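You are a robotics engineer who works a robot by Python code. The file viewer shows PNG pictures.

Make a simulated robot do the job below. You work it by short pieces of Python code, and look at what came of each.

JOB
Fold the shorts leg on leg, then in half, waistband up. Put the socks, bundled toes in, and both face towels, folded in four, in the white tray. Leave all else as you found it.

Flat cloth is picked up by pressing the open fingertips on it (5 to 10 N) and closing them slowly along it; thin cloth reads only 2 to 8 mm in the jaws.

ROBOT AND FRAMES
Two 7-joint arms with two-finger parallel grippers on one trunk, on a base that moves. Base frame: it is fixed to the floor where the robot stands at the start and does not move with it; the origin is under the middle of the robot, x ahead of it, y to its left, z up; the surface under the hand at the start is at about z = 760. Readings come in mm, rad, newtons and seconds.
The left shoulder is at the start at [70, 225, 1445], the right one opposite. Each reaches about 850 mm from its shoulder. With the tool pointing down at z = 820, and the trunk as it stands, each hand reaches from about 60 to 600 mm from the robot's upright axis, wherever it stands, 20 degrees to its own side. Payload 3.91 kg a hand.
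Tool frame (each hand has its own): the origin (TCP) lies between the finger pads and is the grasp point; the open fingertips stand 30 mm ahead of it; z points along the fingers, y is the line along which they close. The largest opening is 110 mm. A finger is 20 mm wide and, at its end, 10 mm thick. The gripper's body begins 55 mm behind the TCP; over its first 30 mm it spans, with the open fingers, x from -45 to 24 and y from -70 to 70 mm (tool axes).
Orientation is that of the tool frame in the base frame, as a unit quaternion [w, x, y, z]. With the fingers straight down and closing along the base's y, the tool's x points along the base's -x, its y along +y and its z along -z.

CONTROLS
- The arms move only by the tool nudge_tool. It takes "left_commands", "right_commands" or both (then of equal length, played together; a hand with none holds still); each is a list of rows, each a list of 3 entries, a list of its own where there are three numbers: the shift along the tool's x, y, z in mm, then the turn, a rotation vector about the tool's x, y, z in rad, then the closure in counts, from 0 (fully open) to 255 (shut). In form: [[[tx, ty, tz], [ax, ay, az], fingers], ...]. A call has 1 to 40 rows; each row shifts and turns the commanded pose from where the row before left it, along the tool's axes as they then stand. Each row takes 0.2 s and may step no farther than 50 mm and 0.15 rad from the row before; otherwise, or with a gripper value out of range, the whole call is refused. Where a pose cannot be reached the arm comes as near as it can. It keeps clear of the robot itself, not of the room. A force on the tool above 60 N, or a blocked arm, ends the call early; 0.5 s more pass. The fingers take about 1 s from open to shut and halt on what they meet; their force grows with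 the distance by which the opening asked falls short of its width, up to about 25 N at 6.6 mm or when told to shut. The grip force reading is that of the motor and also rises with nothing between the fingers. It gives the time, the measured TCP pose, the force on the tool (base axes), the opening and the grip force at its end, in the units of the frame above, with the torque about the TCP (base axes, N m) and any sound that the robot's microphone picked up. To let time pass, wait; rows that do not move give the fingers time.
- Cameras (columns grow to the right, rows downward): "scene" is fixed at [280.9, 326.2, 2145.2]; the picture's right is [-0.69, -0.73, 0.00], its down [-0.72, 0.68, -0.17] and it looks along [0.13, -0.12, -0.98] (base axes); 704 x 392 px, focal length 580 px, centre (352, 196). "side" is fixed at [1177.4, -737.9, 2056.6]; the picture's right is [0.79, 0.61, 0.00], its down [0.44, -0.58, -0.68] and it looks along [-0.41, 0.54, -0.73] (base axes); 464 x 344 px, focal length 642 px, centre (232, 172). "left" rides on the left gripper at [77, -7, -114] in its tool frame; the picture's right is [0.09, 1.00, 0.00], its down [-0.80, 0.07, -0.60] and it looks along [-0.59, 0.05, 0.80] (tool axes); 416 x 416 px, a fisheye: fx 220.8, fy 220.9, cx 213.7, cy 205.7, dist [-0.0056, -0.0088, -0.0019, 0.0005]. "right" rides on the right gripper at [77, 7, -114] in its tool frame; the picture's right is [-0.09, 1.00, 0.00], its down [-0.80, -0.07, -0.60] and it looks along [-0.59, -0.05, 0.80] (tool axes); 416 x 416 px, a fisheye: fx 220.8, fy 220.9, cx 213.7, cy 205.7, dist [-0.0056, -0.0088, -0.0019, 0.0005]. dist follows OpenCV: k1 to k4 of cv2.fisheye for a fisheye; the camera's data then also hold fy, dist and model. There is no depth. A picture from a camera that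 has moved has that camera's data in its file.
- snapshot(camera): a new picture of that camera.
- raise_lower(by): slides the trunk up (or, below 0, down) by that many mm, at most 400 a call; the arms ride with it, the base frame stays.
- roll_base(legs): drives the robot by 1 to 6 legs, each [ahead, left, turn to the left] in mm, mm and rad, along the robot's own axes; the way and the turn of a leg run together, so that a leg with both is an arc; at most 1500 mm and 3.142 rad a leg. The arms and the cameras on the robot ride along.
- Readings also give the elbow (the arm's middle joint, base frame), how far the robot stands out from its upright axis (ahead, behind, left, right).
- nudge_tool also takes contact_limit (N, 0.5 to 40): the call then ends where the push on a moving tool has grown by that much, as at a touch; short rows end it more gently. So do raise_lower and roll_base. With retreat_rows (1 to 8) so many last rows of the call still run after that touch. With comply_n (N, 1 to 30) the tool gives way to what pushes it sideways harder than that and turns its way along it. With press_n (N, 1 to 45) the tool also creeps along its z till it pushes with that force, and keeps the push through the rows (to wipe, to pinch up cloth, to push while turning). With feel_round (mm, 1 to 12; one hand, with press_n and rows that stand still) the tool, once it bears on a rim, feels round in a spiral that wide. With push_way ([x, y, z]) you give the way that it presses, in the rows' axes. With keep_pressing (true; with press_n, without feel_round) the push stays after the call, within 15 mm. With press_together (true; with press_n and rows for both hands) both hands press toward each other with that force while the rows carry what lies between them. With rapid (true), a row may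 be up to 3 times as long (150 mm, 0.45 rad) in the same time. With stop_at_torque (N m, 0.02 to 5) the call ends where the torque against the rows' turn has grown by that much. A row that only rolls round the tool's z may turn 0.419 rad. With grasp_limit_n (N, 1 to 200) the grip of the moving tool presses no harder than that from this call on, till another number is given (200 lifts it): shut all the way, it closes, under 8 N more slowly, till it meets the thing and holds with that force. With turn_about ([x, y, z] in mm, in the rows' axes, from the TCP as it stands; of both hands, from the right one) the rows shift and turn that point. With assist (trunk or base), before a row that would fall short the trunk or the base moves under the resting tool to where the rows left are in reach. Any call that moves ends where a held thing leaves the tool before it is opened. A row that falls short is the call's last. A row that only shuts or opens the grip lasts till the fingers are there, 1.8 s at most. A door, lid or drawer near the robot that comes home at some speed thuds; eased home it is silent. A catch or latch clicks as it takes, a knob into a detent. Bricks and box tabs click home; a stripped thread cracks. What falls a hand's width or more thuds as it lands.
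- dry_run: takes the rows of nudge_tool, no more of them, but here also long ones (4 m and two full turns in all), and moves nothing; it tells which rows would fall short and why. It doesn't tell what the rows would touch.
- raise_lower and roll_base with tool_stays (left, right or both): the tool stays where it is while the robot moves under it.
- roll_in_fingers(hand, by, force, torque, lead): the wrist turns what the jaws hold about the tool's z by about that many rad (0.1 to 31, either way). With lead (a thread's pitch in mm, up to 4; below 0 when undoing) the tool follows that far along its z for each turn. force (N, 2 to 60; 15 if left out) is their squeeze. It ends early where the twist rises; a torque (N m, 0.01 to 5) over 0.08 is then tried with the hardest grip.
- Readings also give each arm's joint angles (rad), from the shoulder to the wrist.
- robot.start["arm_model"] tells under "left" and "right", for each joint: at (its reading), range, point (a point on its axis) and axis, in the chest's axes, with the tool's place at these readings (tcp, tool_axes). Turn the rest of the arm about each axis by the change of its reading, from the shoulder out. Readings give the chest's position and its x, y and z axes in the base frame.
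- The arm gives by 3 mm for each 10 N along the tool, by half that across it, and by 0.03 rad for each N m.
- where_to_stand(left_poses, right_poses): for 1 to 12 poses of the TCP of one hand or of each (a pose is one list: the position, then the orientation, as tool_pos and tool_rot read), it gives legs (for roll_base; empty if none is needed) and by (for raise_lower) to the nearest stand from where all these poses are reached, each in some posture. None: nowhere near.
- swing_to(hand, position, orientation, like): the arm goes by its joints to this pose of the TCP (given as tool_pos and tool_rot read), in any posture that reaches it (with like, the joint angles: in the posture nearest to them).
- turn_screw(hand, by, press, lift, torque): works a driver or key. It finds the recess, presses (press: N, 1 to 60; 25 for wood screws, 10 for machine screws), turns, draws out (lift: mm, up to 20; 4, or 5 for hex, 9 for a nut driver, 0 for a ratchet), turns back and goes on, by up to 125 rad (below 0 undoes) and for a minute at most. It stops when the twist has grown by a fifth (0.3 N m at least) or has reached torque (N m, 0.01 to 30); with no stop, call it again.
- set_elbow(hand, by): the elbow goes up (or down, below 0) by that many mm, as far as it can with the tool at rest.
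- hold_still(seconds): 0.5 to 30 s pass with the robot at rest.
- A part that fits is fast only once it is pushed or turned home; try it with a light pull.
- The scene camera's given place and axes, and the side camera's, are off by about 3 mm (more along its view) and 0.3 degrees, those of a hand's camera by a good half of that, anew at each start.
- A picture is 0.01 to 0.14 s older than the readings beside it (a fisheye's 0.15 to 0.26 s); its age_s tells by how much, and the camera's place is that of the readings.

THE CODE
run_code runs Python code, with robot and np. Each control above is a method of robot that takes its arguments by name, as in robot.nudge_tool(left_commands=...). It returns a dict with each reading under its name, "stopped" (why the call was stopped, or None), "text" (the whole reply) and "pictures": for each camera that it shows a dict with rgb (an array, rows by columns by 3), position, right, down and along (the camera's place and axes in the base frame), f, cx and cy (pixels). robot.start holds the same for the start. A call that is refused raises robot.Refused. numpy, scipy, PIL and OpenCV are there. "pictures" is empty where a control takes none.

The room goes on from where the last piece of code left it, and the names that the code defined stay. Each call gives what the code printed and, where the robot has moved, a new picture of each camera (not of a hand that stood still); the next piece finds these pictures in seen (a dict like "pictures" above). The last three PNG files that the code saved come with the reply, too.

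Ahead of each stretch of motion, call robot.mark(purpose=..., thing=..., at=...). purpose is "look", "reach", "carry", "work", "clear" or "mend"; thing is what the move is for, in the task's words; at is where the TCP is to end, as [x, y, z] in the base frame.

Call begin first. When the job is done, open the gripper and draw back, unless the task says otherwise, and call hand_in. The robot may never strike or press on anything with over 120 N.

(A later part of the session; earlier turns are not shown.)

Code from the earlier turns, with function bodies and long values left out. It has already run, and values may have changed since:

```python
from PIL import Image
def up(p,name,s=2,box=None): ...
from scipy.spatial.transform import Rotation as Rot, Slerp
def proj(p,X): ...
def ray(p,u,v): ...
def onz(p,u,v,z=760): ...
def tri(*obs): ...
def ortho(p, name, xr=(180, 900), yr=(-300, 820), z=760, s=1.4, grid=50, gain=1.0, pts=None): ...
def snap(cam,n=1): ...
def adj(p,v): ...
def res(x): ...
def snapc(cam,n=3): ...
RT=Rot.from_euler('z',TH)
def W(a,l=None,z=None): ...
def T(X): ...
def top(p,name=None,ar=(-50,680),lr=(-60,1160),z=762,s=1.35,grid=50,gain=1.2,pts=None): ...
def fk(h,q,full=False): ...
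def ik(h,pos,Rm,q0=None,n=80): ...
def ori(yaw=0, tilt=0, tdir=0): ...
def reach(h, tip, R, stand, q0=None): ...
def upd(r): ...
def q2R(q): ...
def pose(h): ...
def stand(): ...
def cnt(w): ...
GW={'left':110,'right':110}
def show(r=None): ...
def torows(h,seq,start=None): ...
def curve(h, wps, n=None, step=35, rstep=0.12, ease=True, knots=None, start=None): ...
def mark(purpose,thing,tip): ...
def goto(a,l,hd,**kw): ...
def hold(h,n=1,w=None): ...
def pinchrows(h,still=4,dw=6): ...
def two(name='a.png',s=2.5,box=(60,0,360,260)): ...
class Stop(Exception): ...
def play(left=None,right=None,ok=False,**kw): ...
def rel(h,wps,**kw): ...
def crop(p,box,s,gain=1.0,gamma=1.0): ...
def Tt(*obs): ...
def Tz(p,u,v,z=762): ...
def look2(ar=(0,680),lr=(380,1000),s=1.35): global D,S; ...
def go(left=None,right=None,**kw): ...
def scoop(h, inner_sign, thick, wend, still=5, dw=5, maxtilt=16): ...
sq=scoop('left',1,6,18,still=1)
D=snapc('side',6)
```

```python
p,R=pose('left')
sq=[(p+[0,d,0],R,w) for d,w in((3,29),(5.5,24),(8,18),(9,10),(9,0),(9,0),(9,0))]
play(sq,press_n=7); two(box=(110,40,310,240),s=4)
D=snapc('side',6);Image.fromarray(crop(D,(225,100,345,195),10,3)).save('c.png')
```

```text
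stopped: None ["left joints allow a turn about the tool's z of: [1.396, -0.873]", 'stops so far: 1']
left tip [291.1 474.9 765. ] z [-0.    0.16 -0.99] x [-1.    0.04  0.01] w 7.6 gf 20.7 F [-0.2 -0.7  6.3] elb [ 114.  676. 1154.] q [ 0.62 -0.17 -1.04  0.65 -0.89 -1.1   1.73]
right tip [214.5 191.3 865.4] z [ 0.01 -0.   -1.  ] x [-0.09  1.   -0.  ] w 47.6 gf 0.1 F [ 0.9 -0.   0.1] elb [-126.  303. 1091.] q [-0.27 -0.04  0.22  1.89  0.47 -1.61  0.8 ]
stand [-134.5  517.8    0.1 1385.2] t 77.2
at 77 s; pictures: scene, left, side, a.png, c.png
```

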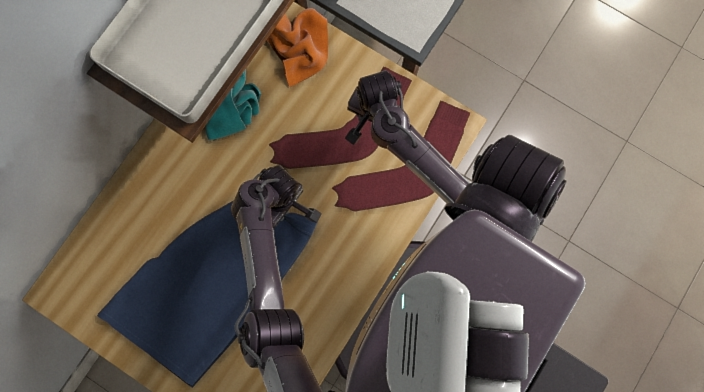

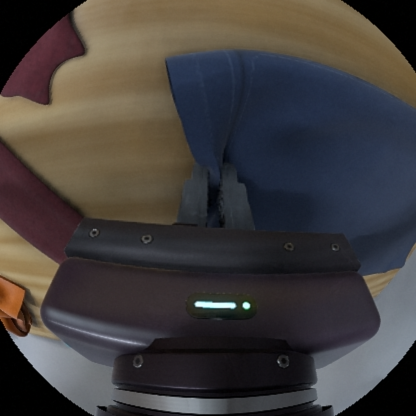

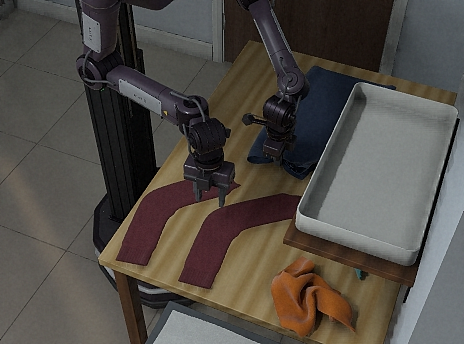

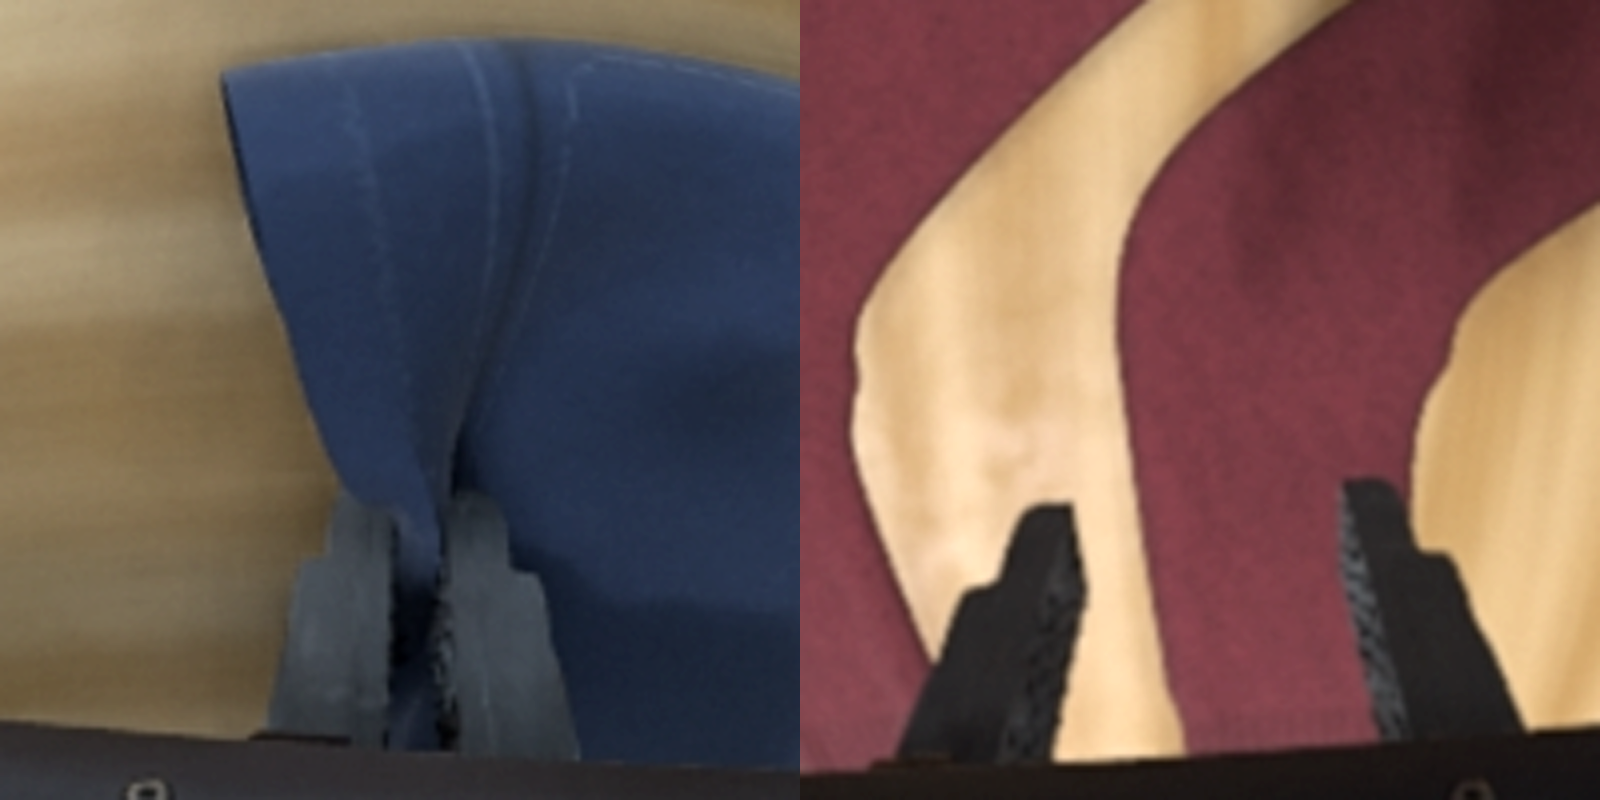

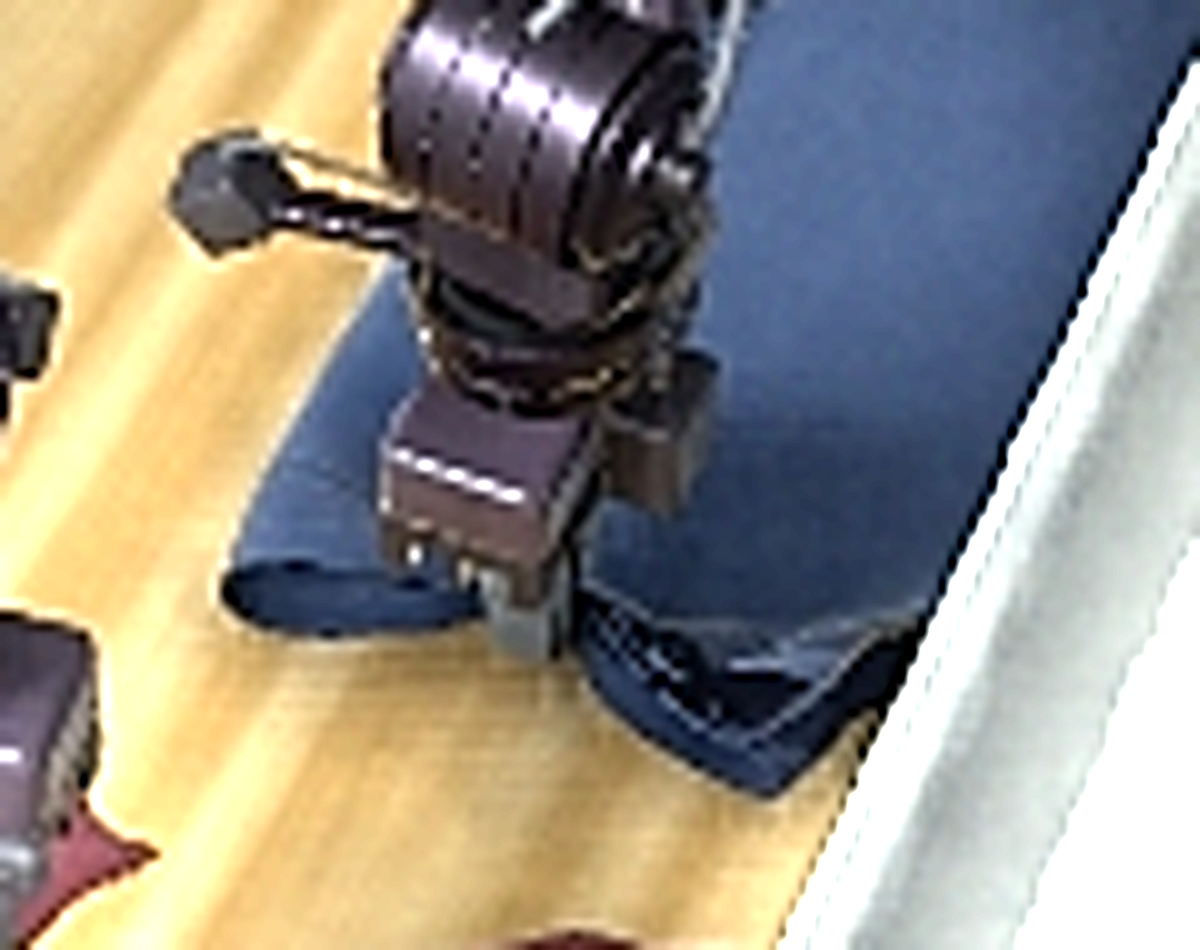

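```python
mark('work','shorts',(309,872,800))
sl=curve('left',[((291,484,810),ori(-2,6,90),0),((294,530,875),ori(-2,0,90),0)],n=7)
go(sl); two(box=(60,0,360,260),s=2.7)
D=snapc('side',6);Image.fromarray(crop(D,(215,70,355,195),8,3)).save('c.png')
```

```text
DRY 7 every row is in reach
stopped: None ["left joints allow a turn about the tool's z of: [4.712, -3.491]", 'stops so far: 1']
left tip [293.4 533.8 871.7] z [ 0.  0. -1.] x [-1.    0.03 -0.  ] w 6.8 gf 18.7 F [-1.6 -0.4 -0.8] elb [  16.  698. 1100.] q [ 0.21 -0.13 -0.3   1.36 -1.2  -1.64  1.49]
right tip [214.8 191.5 865.4] z [ 0.01 -0.   -1.  ] x [-0.09  1.   -0.  ] w 47.6 gf 0.1 F [0.2 0.4 0.3] elb [-126.  303. 1092.] q [-0.27 -0.04  0.22  1.89  0.47 -1.61  0.79]
stand [-134.5  517.8    0.1 1385.6] t 80.2
at 80 s; pictures: scene, left, side, a.png, c.png
```

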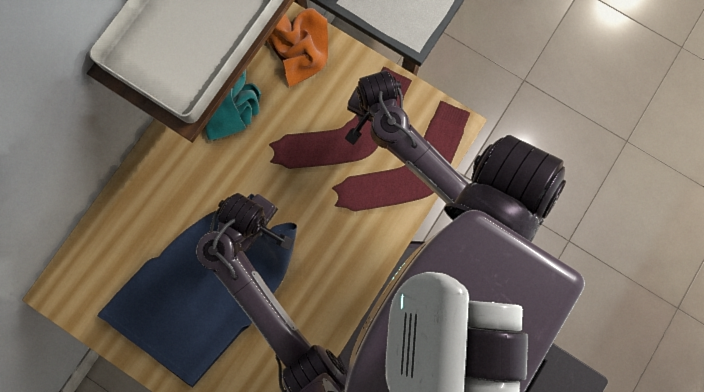

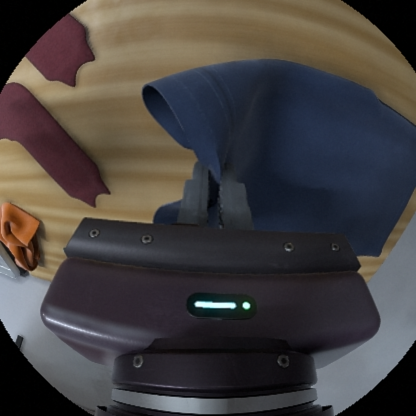

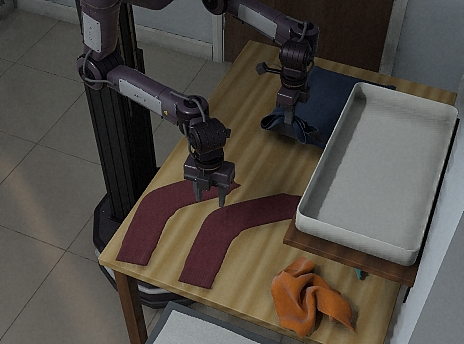

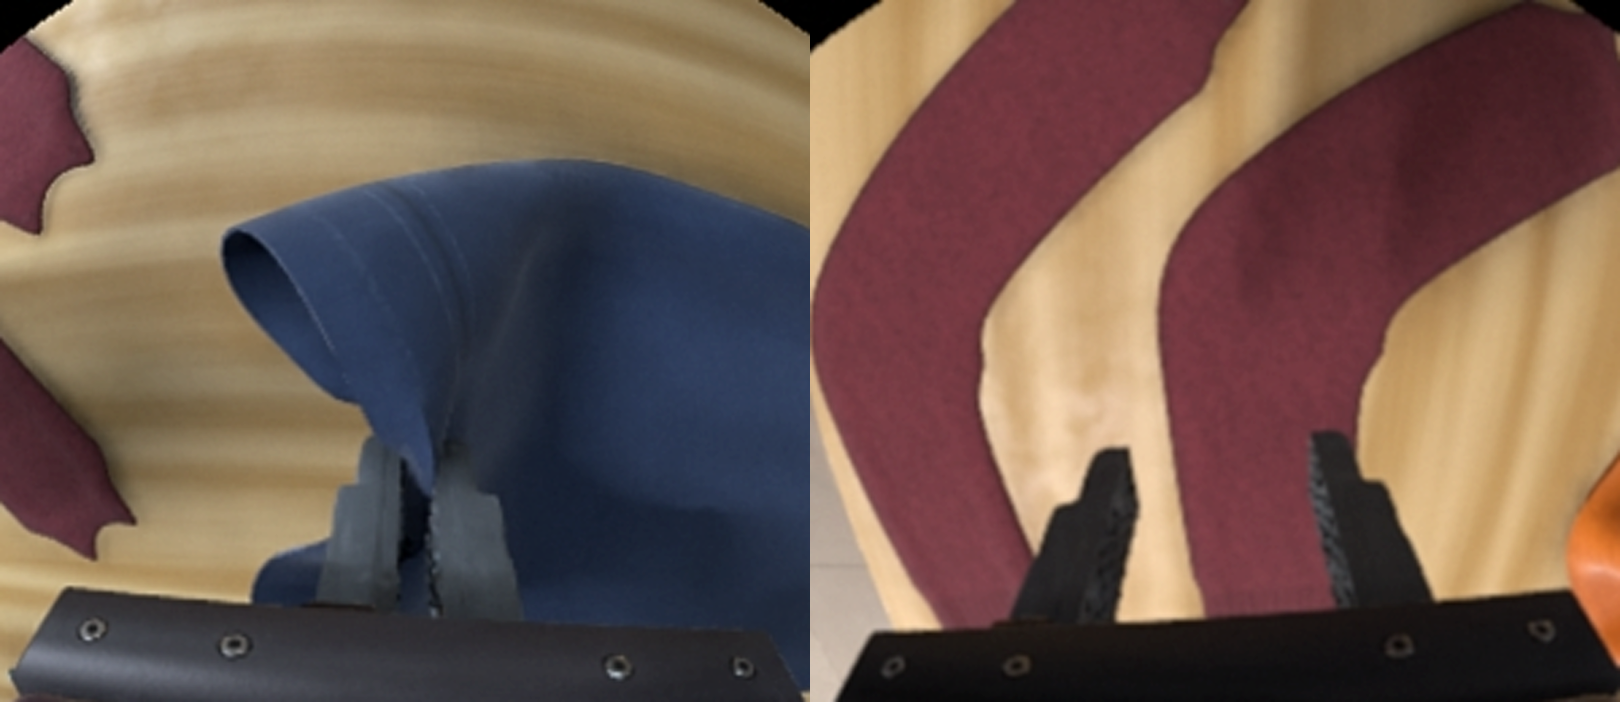

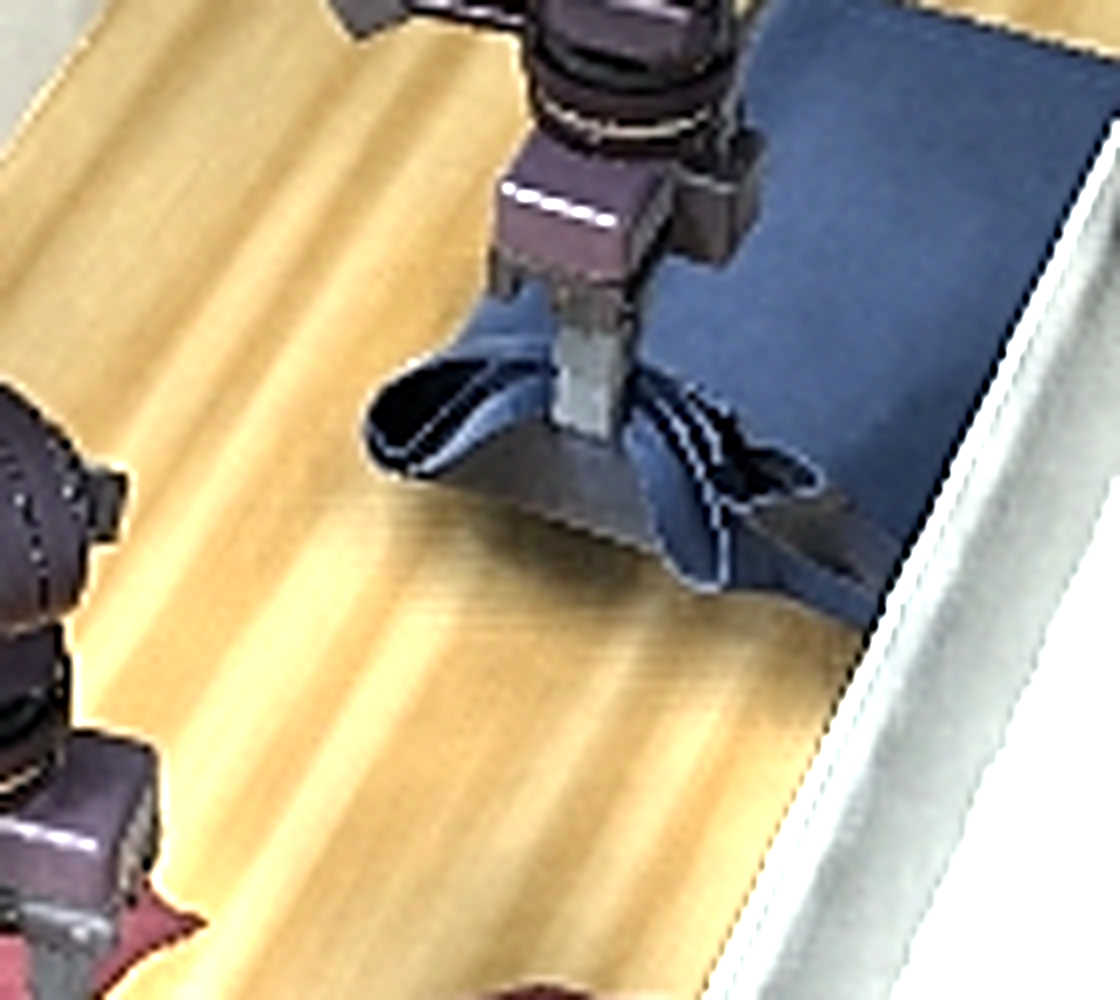

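```python
def o2(t,f=0,yaw=-2): return Rot.from_euler('y',-f,degrees=True)*ori(yaw,t,-90)
for t in (55,50,46):
    sl=curve('left',[((298,620,912),o2(18),0),((303,720,910),o2(34),0),((307,812,862),o2(t-7),0),((309,866,806),o2(t),0)],n=17)
    r=play(sl,dry=True)
    if 'every' in r['text']: break
else: raise Stop('dry')
play(sl); look2(); two(box=(0,0,416,260),s=2)
D=snapc('side',6);Image.fromarray(crop(D,(225,30,400,160),7,3)).save('c.png')
```

```text
DRY 17 left hand would fall short: row 4, 5, 6, 7, 8, 9, 10, 11, 12, 13, 14, 15, 16, 17 (row 4: the arm would meet the robot's body; short by 21.0 mm and 0.07 rad; another posture of the arm reaches the last pose; with assist the robot looks for a place from which the rows are in reach)
DRY 17 left hand would fall short: row 4, 5, 6, 7, 8, 9, 10, 11, 12, 13, 14, 15, 16, 17 (row 4: the arm would meet the robot's body; short by 21.0 mm and 0.07 rad; another posture of the arm reaches the last pose; with assist the robot looks for a place from which the rows are in reach)
DRY 17 left hand would fall short: row 4, 5, 6, 7, 8, 9, 10, 11, 12, 13, 14, 15, 16, 17 (row 4: the arm would meet the robot's body; short by 21.0 mm and 0.07 rad; another posture of the arm reaches the last pose; with assist the robot looks for a place from which the rows are in reach)
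Traceback (most recent call last):
  File "code33", line 7, in <module>
    else: raise Stop('dry')
          ^^^^^^^^^^^^^^^^^
Stop: dry
at 80 s; pictures: scene, side
```

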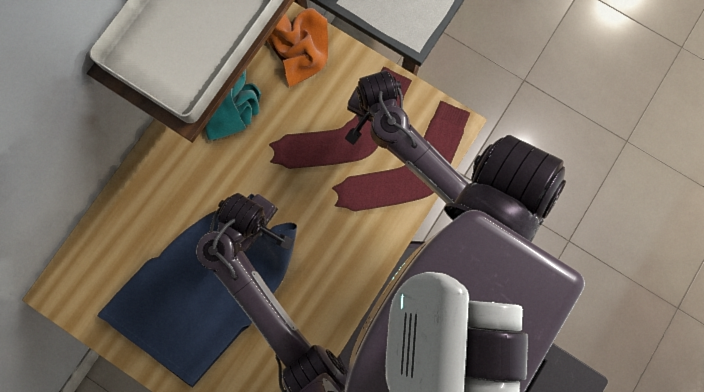

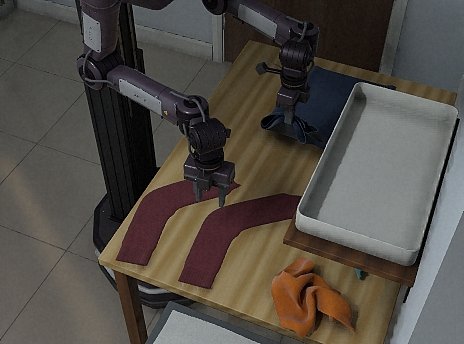

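```python
def dry(left=None,right=None):
    seqs={h:s for h,s in(('left',left),('right',right)) if s}; n=max(len(s) for s in seqs.values())
    return robot.dry_run(**{h+'_commands':torows(h,list(s)+[s[-1]]*(n-len(s)))[:40] for h,s in seqs.items()})['text']
for ts in ((0,0,0,0),(0,5,25,45),(0,10,30,50),(5,20,40,55),(0,0,15,30)):
  for f in (0,10):
    sl=curve('left',[((298,620,908),o2(ts[0],f),0),((303,720,905),o2(ts[1],f),0),((307,812,860),o2(ts[2],f/2),0),((309,866,806),o2(ts[3]),0)],n=18)
    print(ts,f,dry(sl)[:210])
```

```text
(0, 0, 0, 0) 0 every row is in reach
(0, 0, 0, 0) 10 every row is in reach
(0, 5, 25, 45) 0 left hand would fall short: row 8, 9, 10, 11, 12, 13, 14, 15, 16, 17, 18 (row 8: the arm would meet the robot's body; short by 17.0 mm and 0.017 rad; another posture of the arm reaches the last pose; with assis
(0, 5, 25, 45) 10 left hand would fall short: row 10 (row 10: the arm would meet the robot's body; short by 20.0 mm and 0.07 rad; another posture of the arm reaches the last pose; with assist the robot looks for a place from whi
(0, 10, 30, 50) 0 left hand would fall short: row 7, 8, 9, 10, 11, 12, 13, 14, 15, 16, 17, 18 (row 7: the arm would meet the robot's body; short by 16.0 mm and 0.017 rad; another posture of the arm reaches the last pose; with as
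(0, 10, 30, 50) 10 left hand would fall short: row 9 (row 9: the arm would meet the robot's body; short by 28.0 mm and 0.052 rad; another posture of the arm reaches the last pose; with assist the robot looks for a place from whic
(5, 20, 40, 55) 0 left hand would fall short: row 6, 7, 8, 9, 10, 11, 12, 13, 14, 15, 16, 17, 18 (row 6: the arm would meet the robot's body; short by 11.0 mm and 0.017 rad; another posture of the arm reaches the last pose; with
(5, 20, 40, 55) 10 left hand would fall short: row 7, 8, 9, 10, 11, 12, 13, 14, 15, 16, 17, 18 (row 7: the arm would meet the robot's body; short by 21.0 mm and 0.052 rad; another posture of the arm reaches the last pose; with as
(0, 0, 15, 30) 0 left hand would fall short: row 10, 11, 12, 13, 14, 15, 16, 17, 18 (row 10: the arm would meet the robot's body; short by 17.0 mm and 0.035 rad; another posture of the arm reaches the last pose; with assist the
(0, 0, 15, 30) 10 left hand would fall short: row 12 (row 12: the arm would meet the robot's body; short by 8.0 mm and 0.017 rad; another posture of the arm reaches the last pose; with assist the robot looks for a place from whi
at 80 s; pictures: scene, side
```

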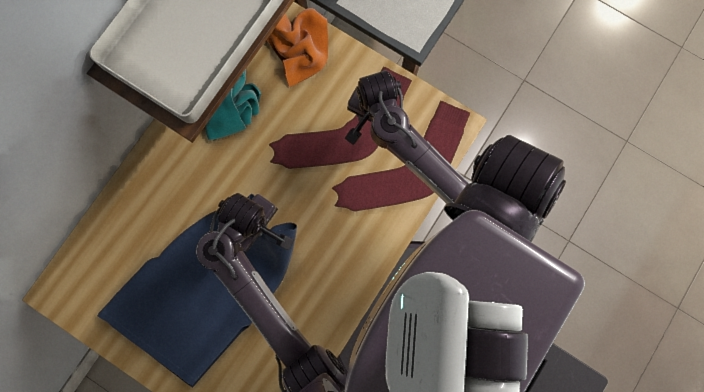

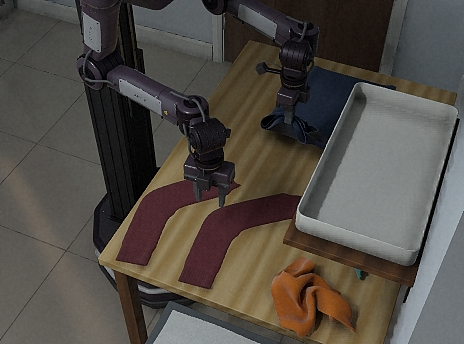

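```python
for ts in ((5,20,40,55),(0,10,35,55),(0,10,30,50)):
  for f in ((10,18,10),(12,22,12),(8,16,14)):
    sl=curve('left',[((298,620,903),o2(ts[0],f[0]),0),((303,720,900),o2(ts[1],f[1]),0),((307,812,858),o2(ts[2],f[2]),0),((309,866,806),o2(ts[3]),0)],n=18)
    print(ts,f,dry(sl)[:150])
```

```text
(5, 20, 40, 55) (10, 18, 10) left hand would fall short: row 16 (row 16: joint 5 at its end (1 is at the shoulder); short by 14.0 mm and 0.052 rad; another posture of the arm reac
(5, 20, 40, 55) (12, 22, 12) left hand would fall short: row 16 (row 16: joint 5 at its end (1 is at the shoulder); short by 14.0 mm and 0.052 rad; another posture of the arm reac
(5, 20, 40, 55) (8, 16, 14) left hand would fall short: row 8, 9, 10, 11, 12, 13, 14, 15, 16, 17, 18 (row 8: the arm would meet the robot's body; short by 27.0 mm and 0.07 rad; a
(0, 10, 35, 55) (10, 18, 10) left hand would fall short: row 16 (row 16: joint 5 at its end (1 is at the shoulder); short by 12.0 mm and 0.052 rad; another posture of the arm reac
(0, 10, 35, 55) (12, 22, 12) left hand would fall short: row 18 (row 18: the arm is stretched; short by 4.0 mm and 0.017 rad; another posture of the arm reaches the last pose; wit
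(0, 10, 35, 55) (8, 16, 14) left hand would fall short: row 16 (row 16: joint 5 at its end (1 is at the shoulder); short by 12.0 mm and 0.052 rad; another posture of the arm reac
(0, 10, 30, 50) (10, 18, 10) left hand would fall short: row 16 (row 16: joint 5 at its end (1 is at the shoulder); short by 4.0 mm and 0.017 rad; another posture of the arm reach
(0, 10, 30, 50) (12, 22, 12) every row is in reach
(0, 10, 30, 50) (8, 16, 14) left hand would fall short: row 16 (row 16: joint 5 at its end (1 is at the shoulder); short by 5.0 mm and 0.035 rad; another posture of the arm reach
at 80 s; pictures: scene, side
```

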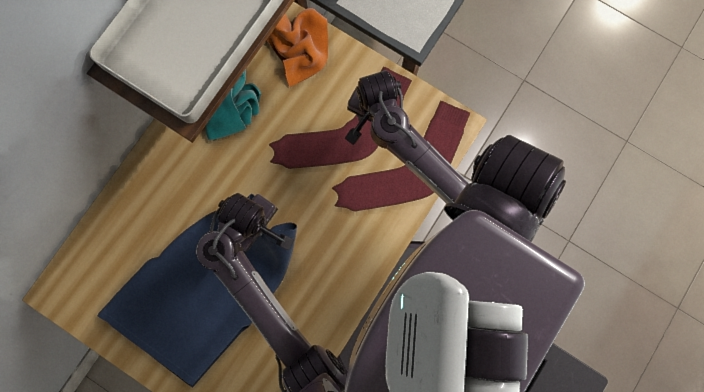

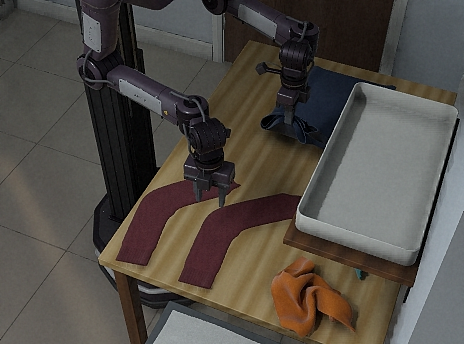

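```python
ts=(0,10,30,50); f=(12,22,12)
sl=curve('left',[((298,620,903),o2(ts[0],f[0]),0),((303,720,900),o2(ts[1],f[1]),0),((307,812,858),o2(ts[2],f[2]),0),((309,866,806),o2(ts[3]),0)],n=18)
play(sl); look2(); two(box=(0,0,416,260),s=2)
D=snapc('side',6);Image.fromarray(crop(D,(225,30,400,160),7,3)).save('c.png')
```

```text
stopped: None ["left joints allow a turn about the tool's z of: [5.76, -1.396]", 'stops so far: 1']
left tip [308.1 864.6 803.3] z [ 0.   -0.77 -0.64] x [-1.    0.02 -0.03] w 6.6 gf 18.9 F [-0.8  0.5  0.1] elb [ 125.  890. 1203.] q [ 0.83  0.56 -1.88  0.24 -0.74  1.31  1.49]
right tip [215.2 193.2 865.9] z [ 0.01 -0.   -1.  ] x [-0.09  1.   -0.01] w 47.6 gf 0.0 F [ 0.5 -0.  -0.4] elb [-126.  303. 1091.] q [-0.27 -0.04  0.22  1.89  0.47 -1.61  0.79]
stand [-134.5  517.8    0.1 1385.3] t 85.8
at 86 s; pictures: scene, left, side, b.png, a.png, c.png
```

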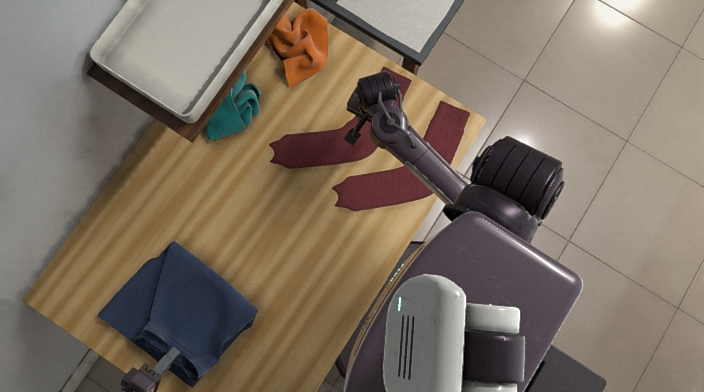

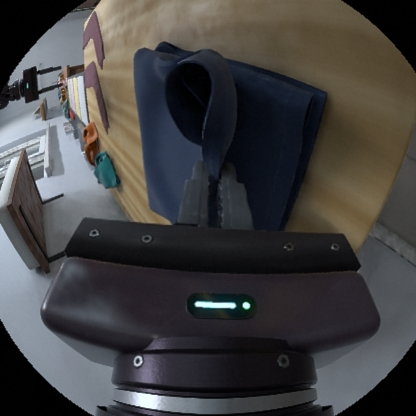

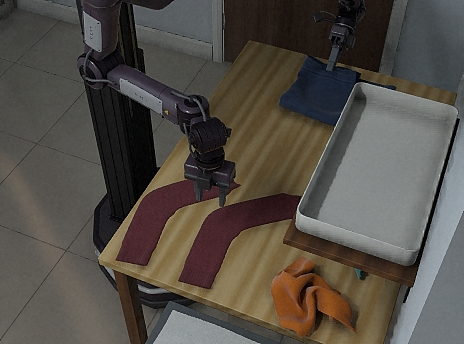

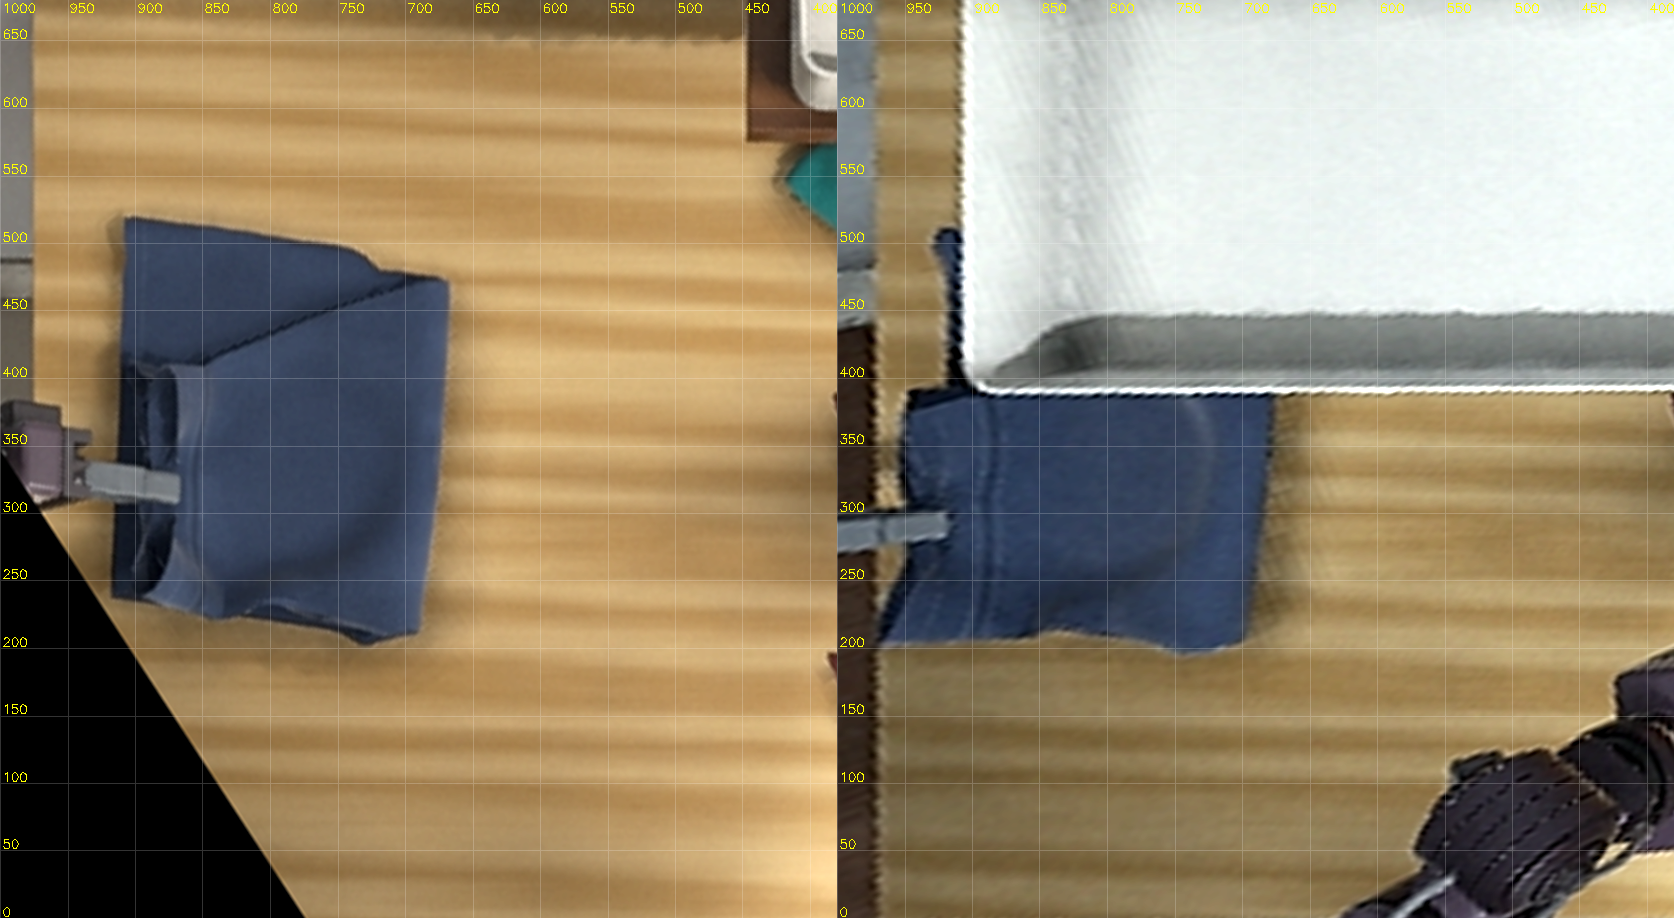

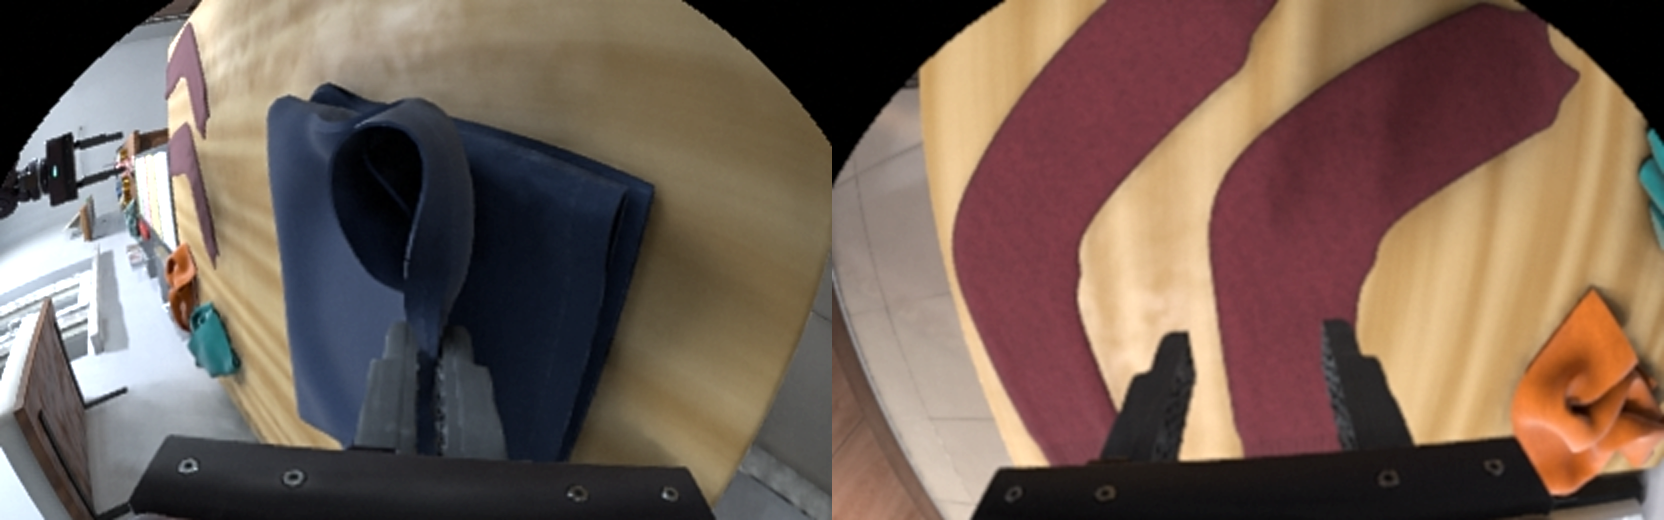

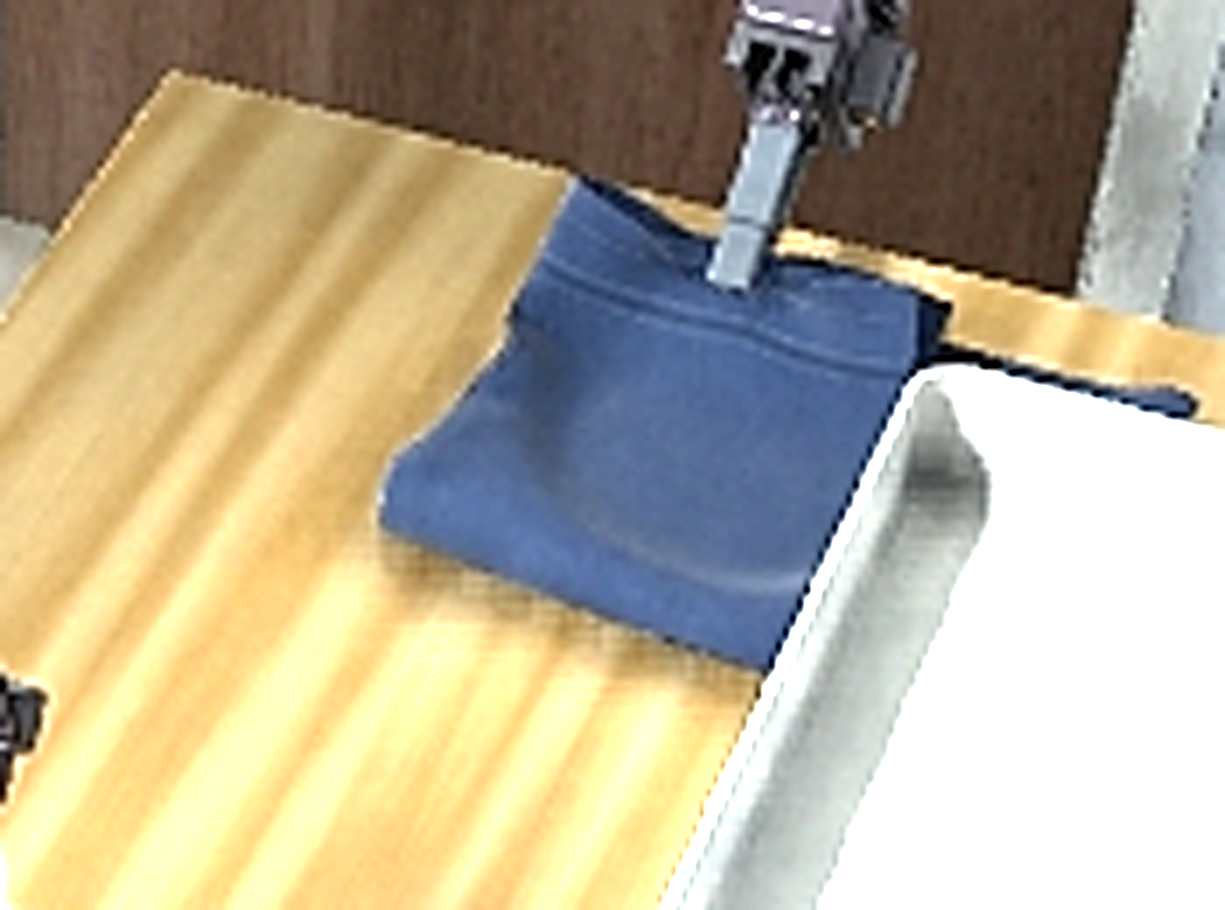

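```python
mark('clear','shorts',(305,930,880))
p,R=pose('left'); z=R.as_matrix()[:,2]
sl=[(p+[0,2,0],R,20),(p+[0,3,0],R,32),(p+[0,4,0]-3*z,R,38),(p+[0,6,0]-12*z,R,38),(p+[0,8,0]-30*z,R,38),(p+[0,8,2]-52*z,R,38),(p+[-4,4,10]-70*z,R,38),(p+[-10,-2,22]-80*z,R,38)]
go(sl); look2(); two(box=(0,0,416,260),s=2)
D=snapc('side',6);Image.fromarray(crop(D,(225,30,400,160),7,3)).save('c.png')
```

```text
DRY 8 every row is in reach
stopped: None ["left joints allow a turn about the tool's z of: [6.109, -1.745]", 'stops so far: 1']
left tip [298.5 924.3 876.4] z [ 0.   -0.77 -0.64] x [-1.    0.02 -0.03] w 37.6 gf 0.1 F [0.2 0.3 0.4] elb [ 111.  957. 1265.] q [ 1.01  0.85 -1.92  0.55 -0.94  1.26  1.36]
right tip [215.5 193.2 865.7] z [ 0.01 -0.   -1.  ] x [-0.09  1.   -0.  ] w 47.6 gf 0.1 F [ 0.9  0.2 -0.3] elb [-126.  303. 1090.] q [-0.27 -0.04  0.22  1.89  0.47 -1.61  0.79]
stand [-134.5  517.8    0.1 1384.4] t 88.0
at 88 s; pictures: scene, left, side, b.png, a.png, c.png
```

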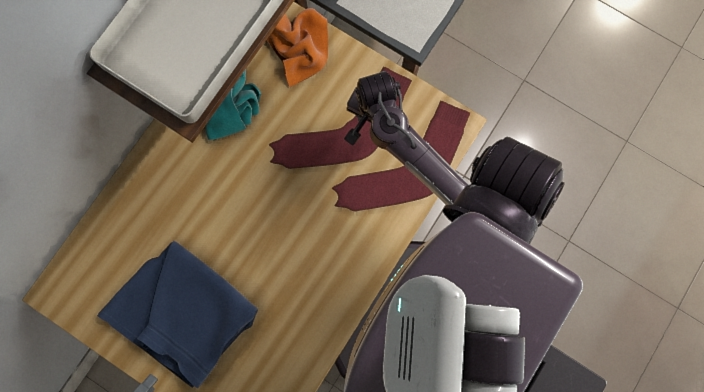

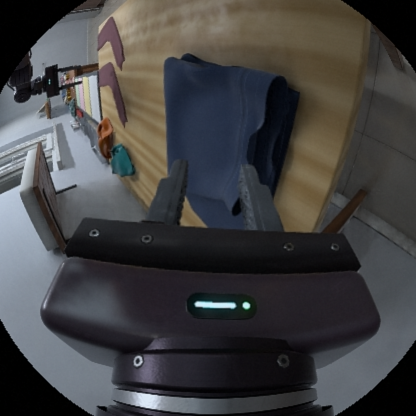

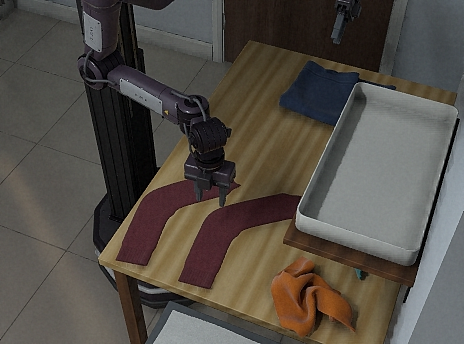

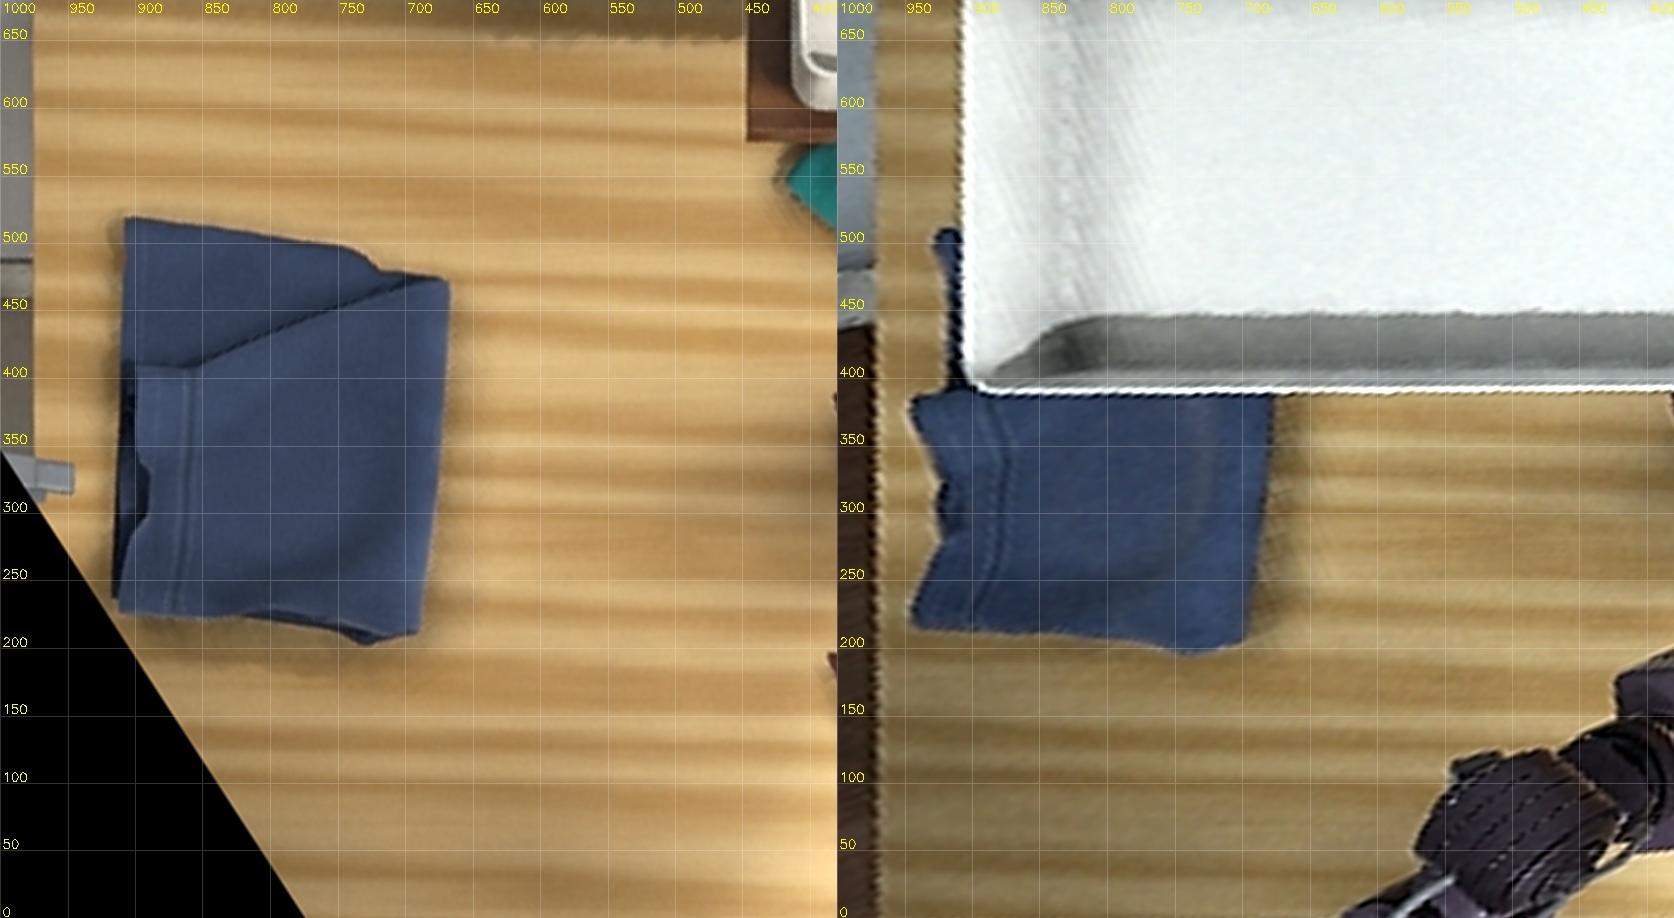

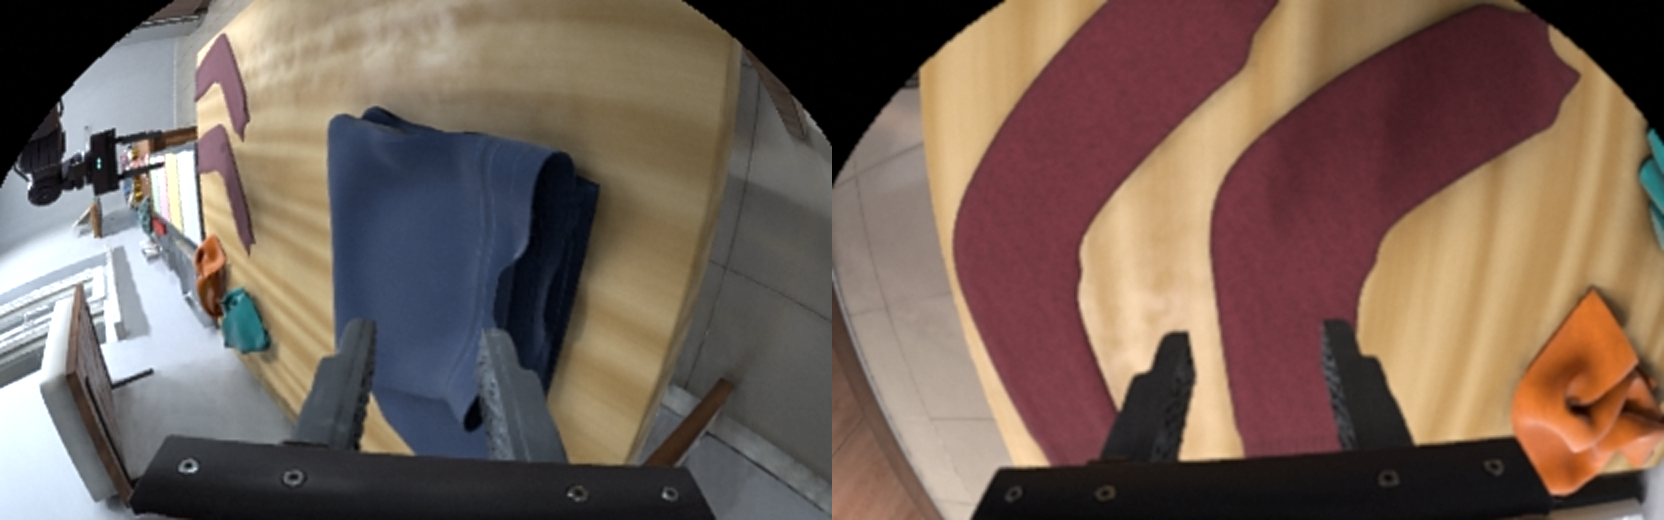

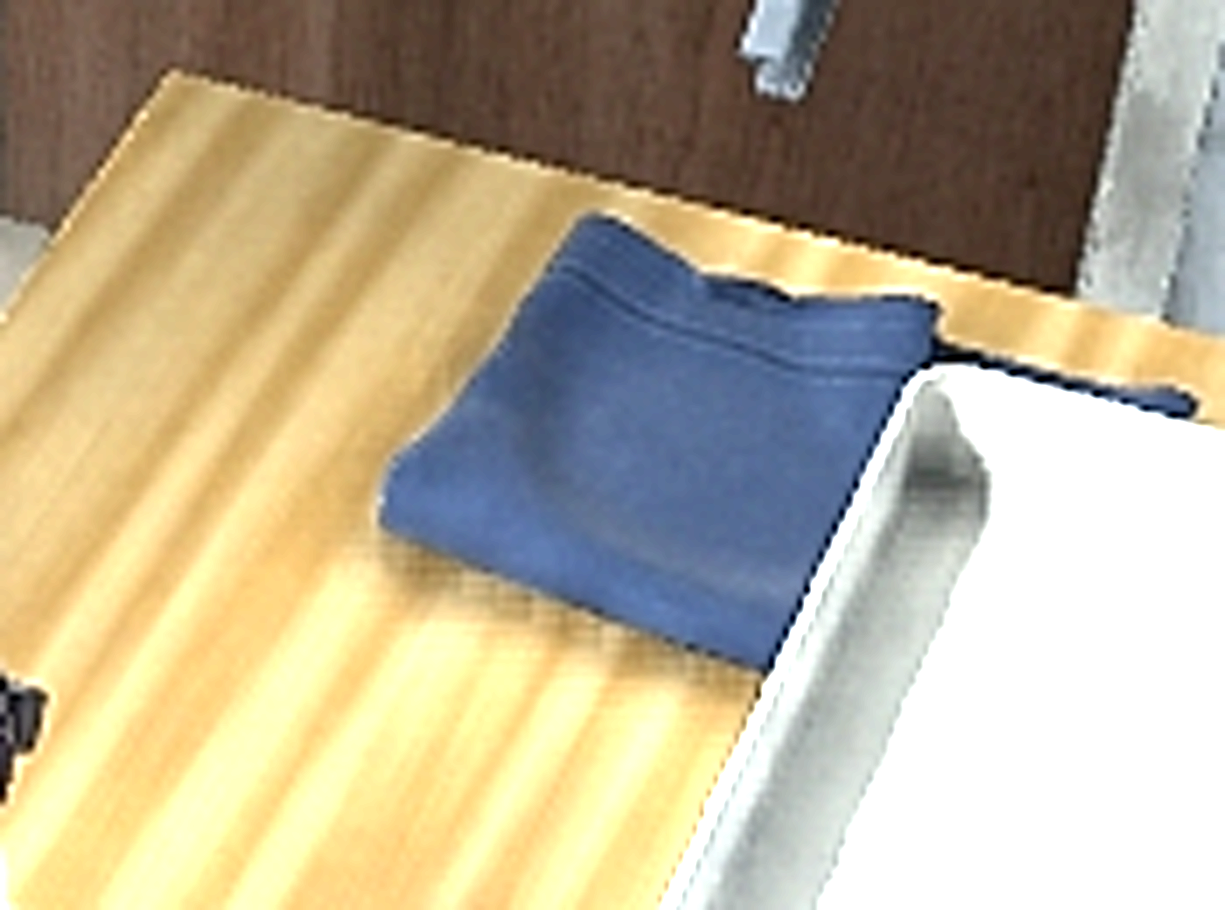

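```python
def swing(h,tip,R,like=None):
    s=stand(); q,e,_=reach(h,tip,R,s,like); print('ik',q.round(2),round(e,1))
    Rb=RT*R; x,y,z,w=Rb.as_quat()
    r=upd(robot.swing_to(hand=h,position=W(np.array(tip,float)-30*R.as_matrix()[:,2]).tolist(),orientation=[w,x,y,z],like=q.tolist())); show(r)
    if r['stopped']: raise Stop(r['stopped'])
mark('reach','socks',(195,320,765))
goto(-200,245,0)
swing('left',(195,335,900),ori(58),[0.1,0.05,-0.3,1.5,0,-1.6,1.2])
look2(ar=(-20,480),lr=(-40,480),s=1.6)
```

```text
stopped: None ['stops so far: 1']
left tip [233.7 650.5 877.4] z [ 0.   -0.77 -0.64] x [-1.    0.02 -0.03] w 37.6 gf 0.0 F [ 0.2 -1.3  0.6] elb [  47.  685. 1266.] q [ 1.01  0.85 -1.92  0.55 -0.94  1.27  1.36]
right tip [148.1 -81.1 865.4] z [ 0.  0. -1.] x [-0.08  1.    0.  ] w 47.6 gf 0.0 F [ 0.3 -0.1 -0.7] elb [-191.   30. 1090.] q [-0.26 -0.04  0.22  1.88  0.47 -1.62  0.79]
stand [-202.2  250.7    0.  1384.4] t 90.4
ik [-0.06  0.04 -0.42  1.79  0.08 -1.73  1.35] 0.0
stopped: None ['stops so far: 1']
left tip [195.2 334.9 899.6] z [-0.  0. -1.] x [-0.53 -0.85 -0.  ] w 37.6 gf 0.1 F [-0.  -0.2 -0.6] elb [-135.  480. 1084.] q [-0.08  0.05 -0.43  1.82  0.09 -1.73  1.36]
right tip [148.6 -81.4 865.3] z [ 0.  0. -1.] x [-0.08  1.    0.  ] w 47.6 gf 0.1 F [-0.1 -0.3 -0.5] elb [-190.   29. 1089.] q [-0.26 -0.04  0.21  1.88  0.47 -1.62  0.8 ]
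stand [-202.3  250.6    0.  1383.9] t 95.7
at 96 s; pictures: scene, right, left, side, b.png
```

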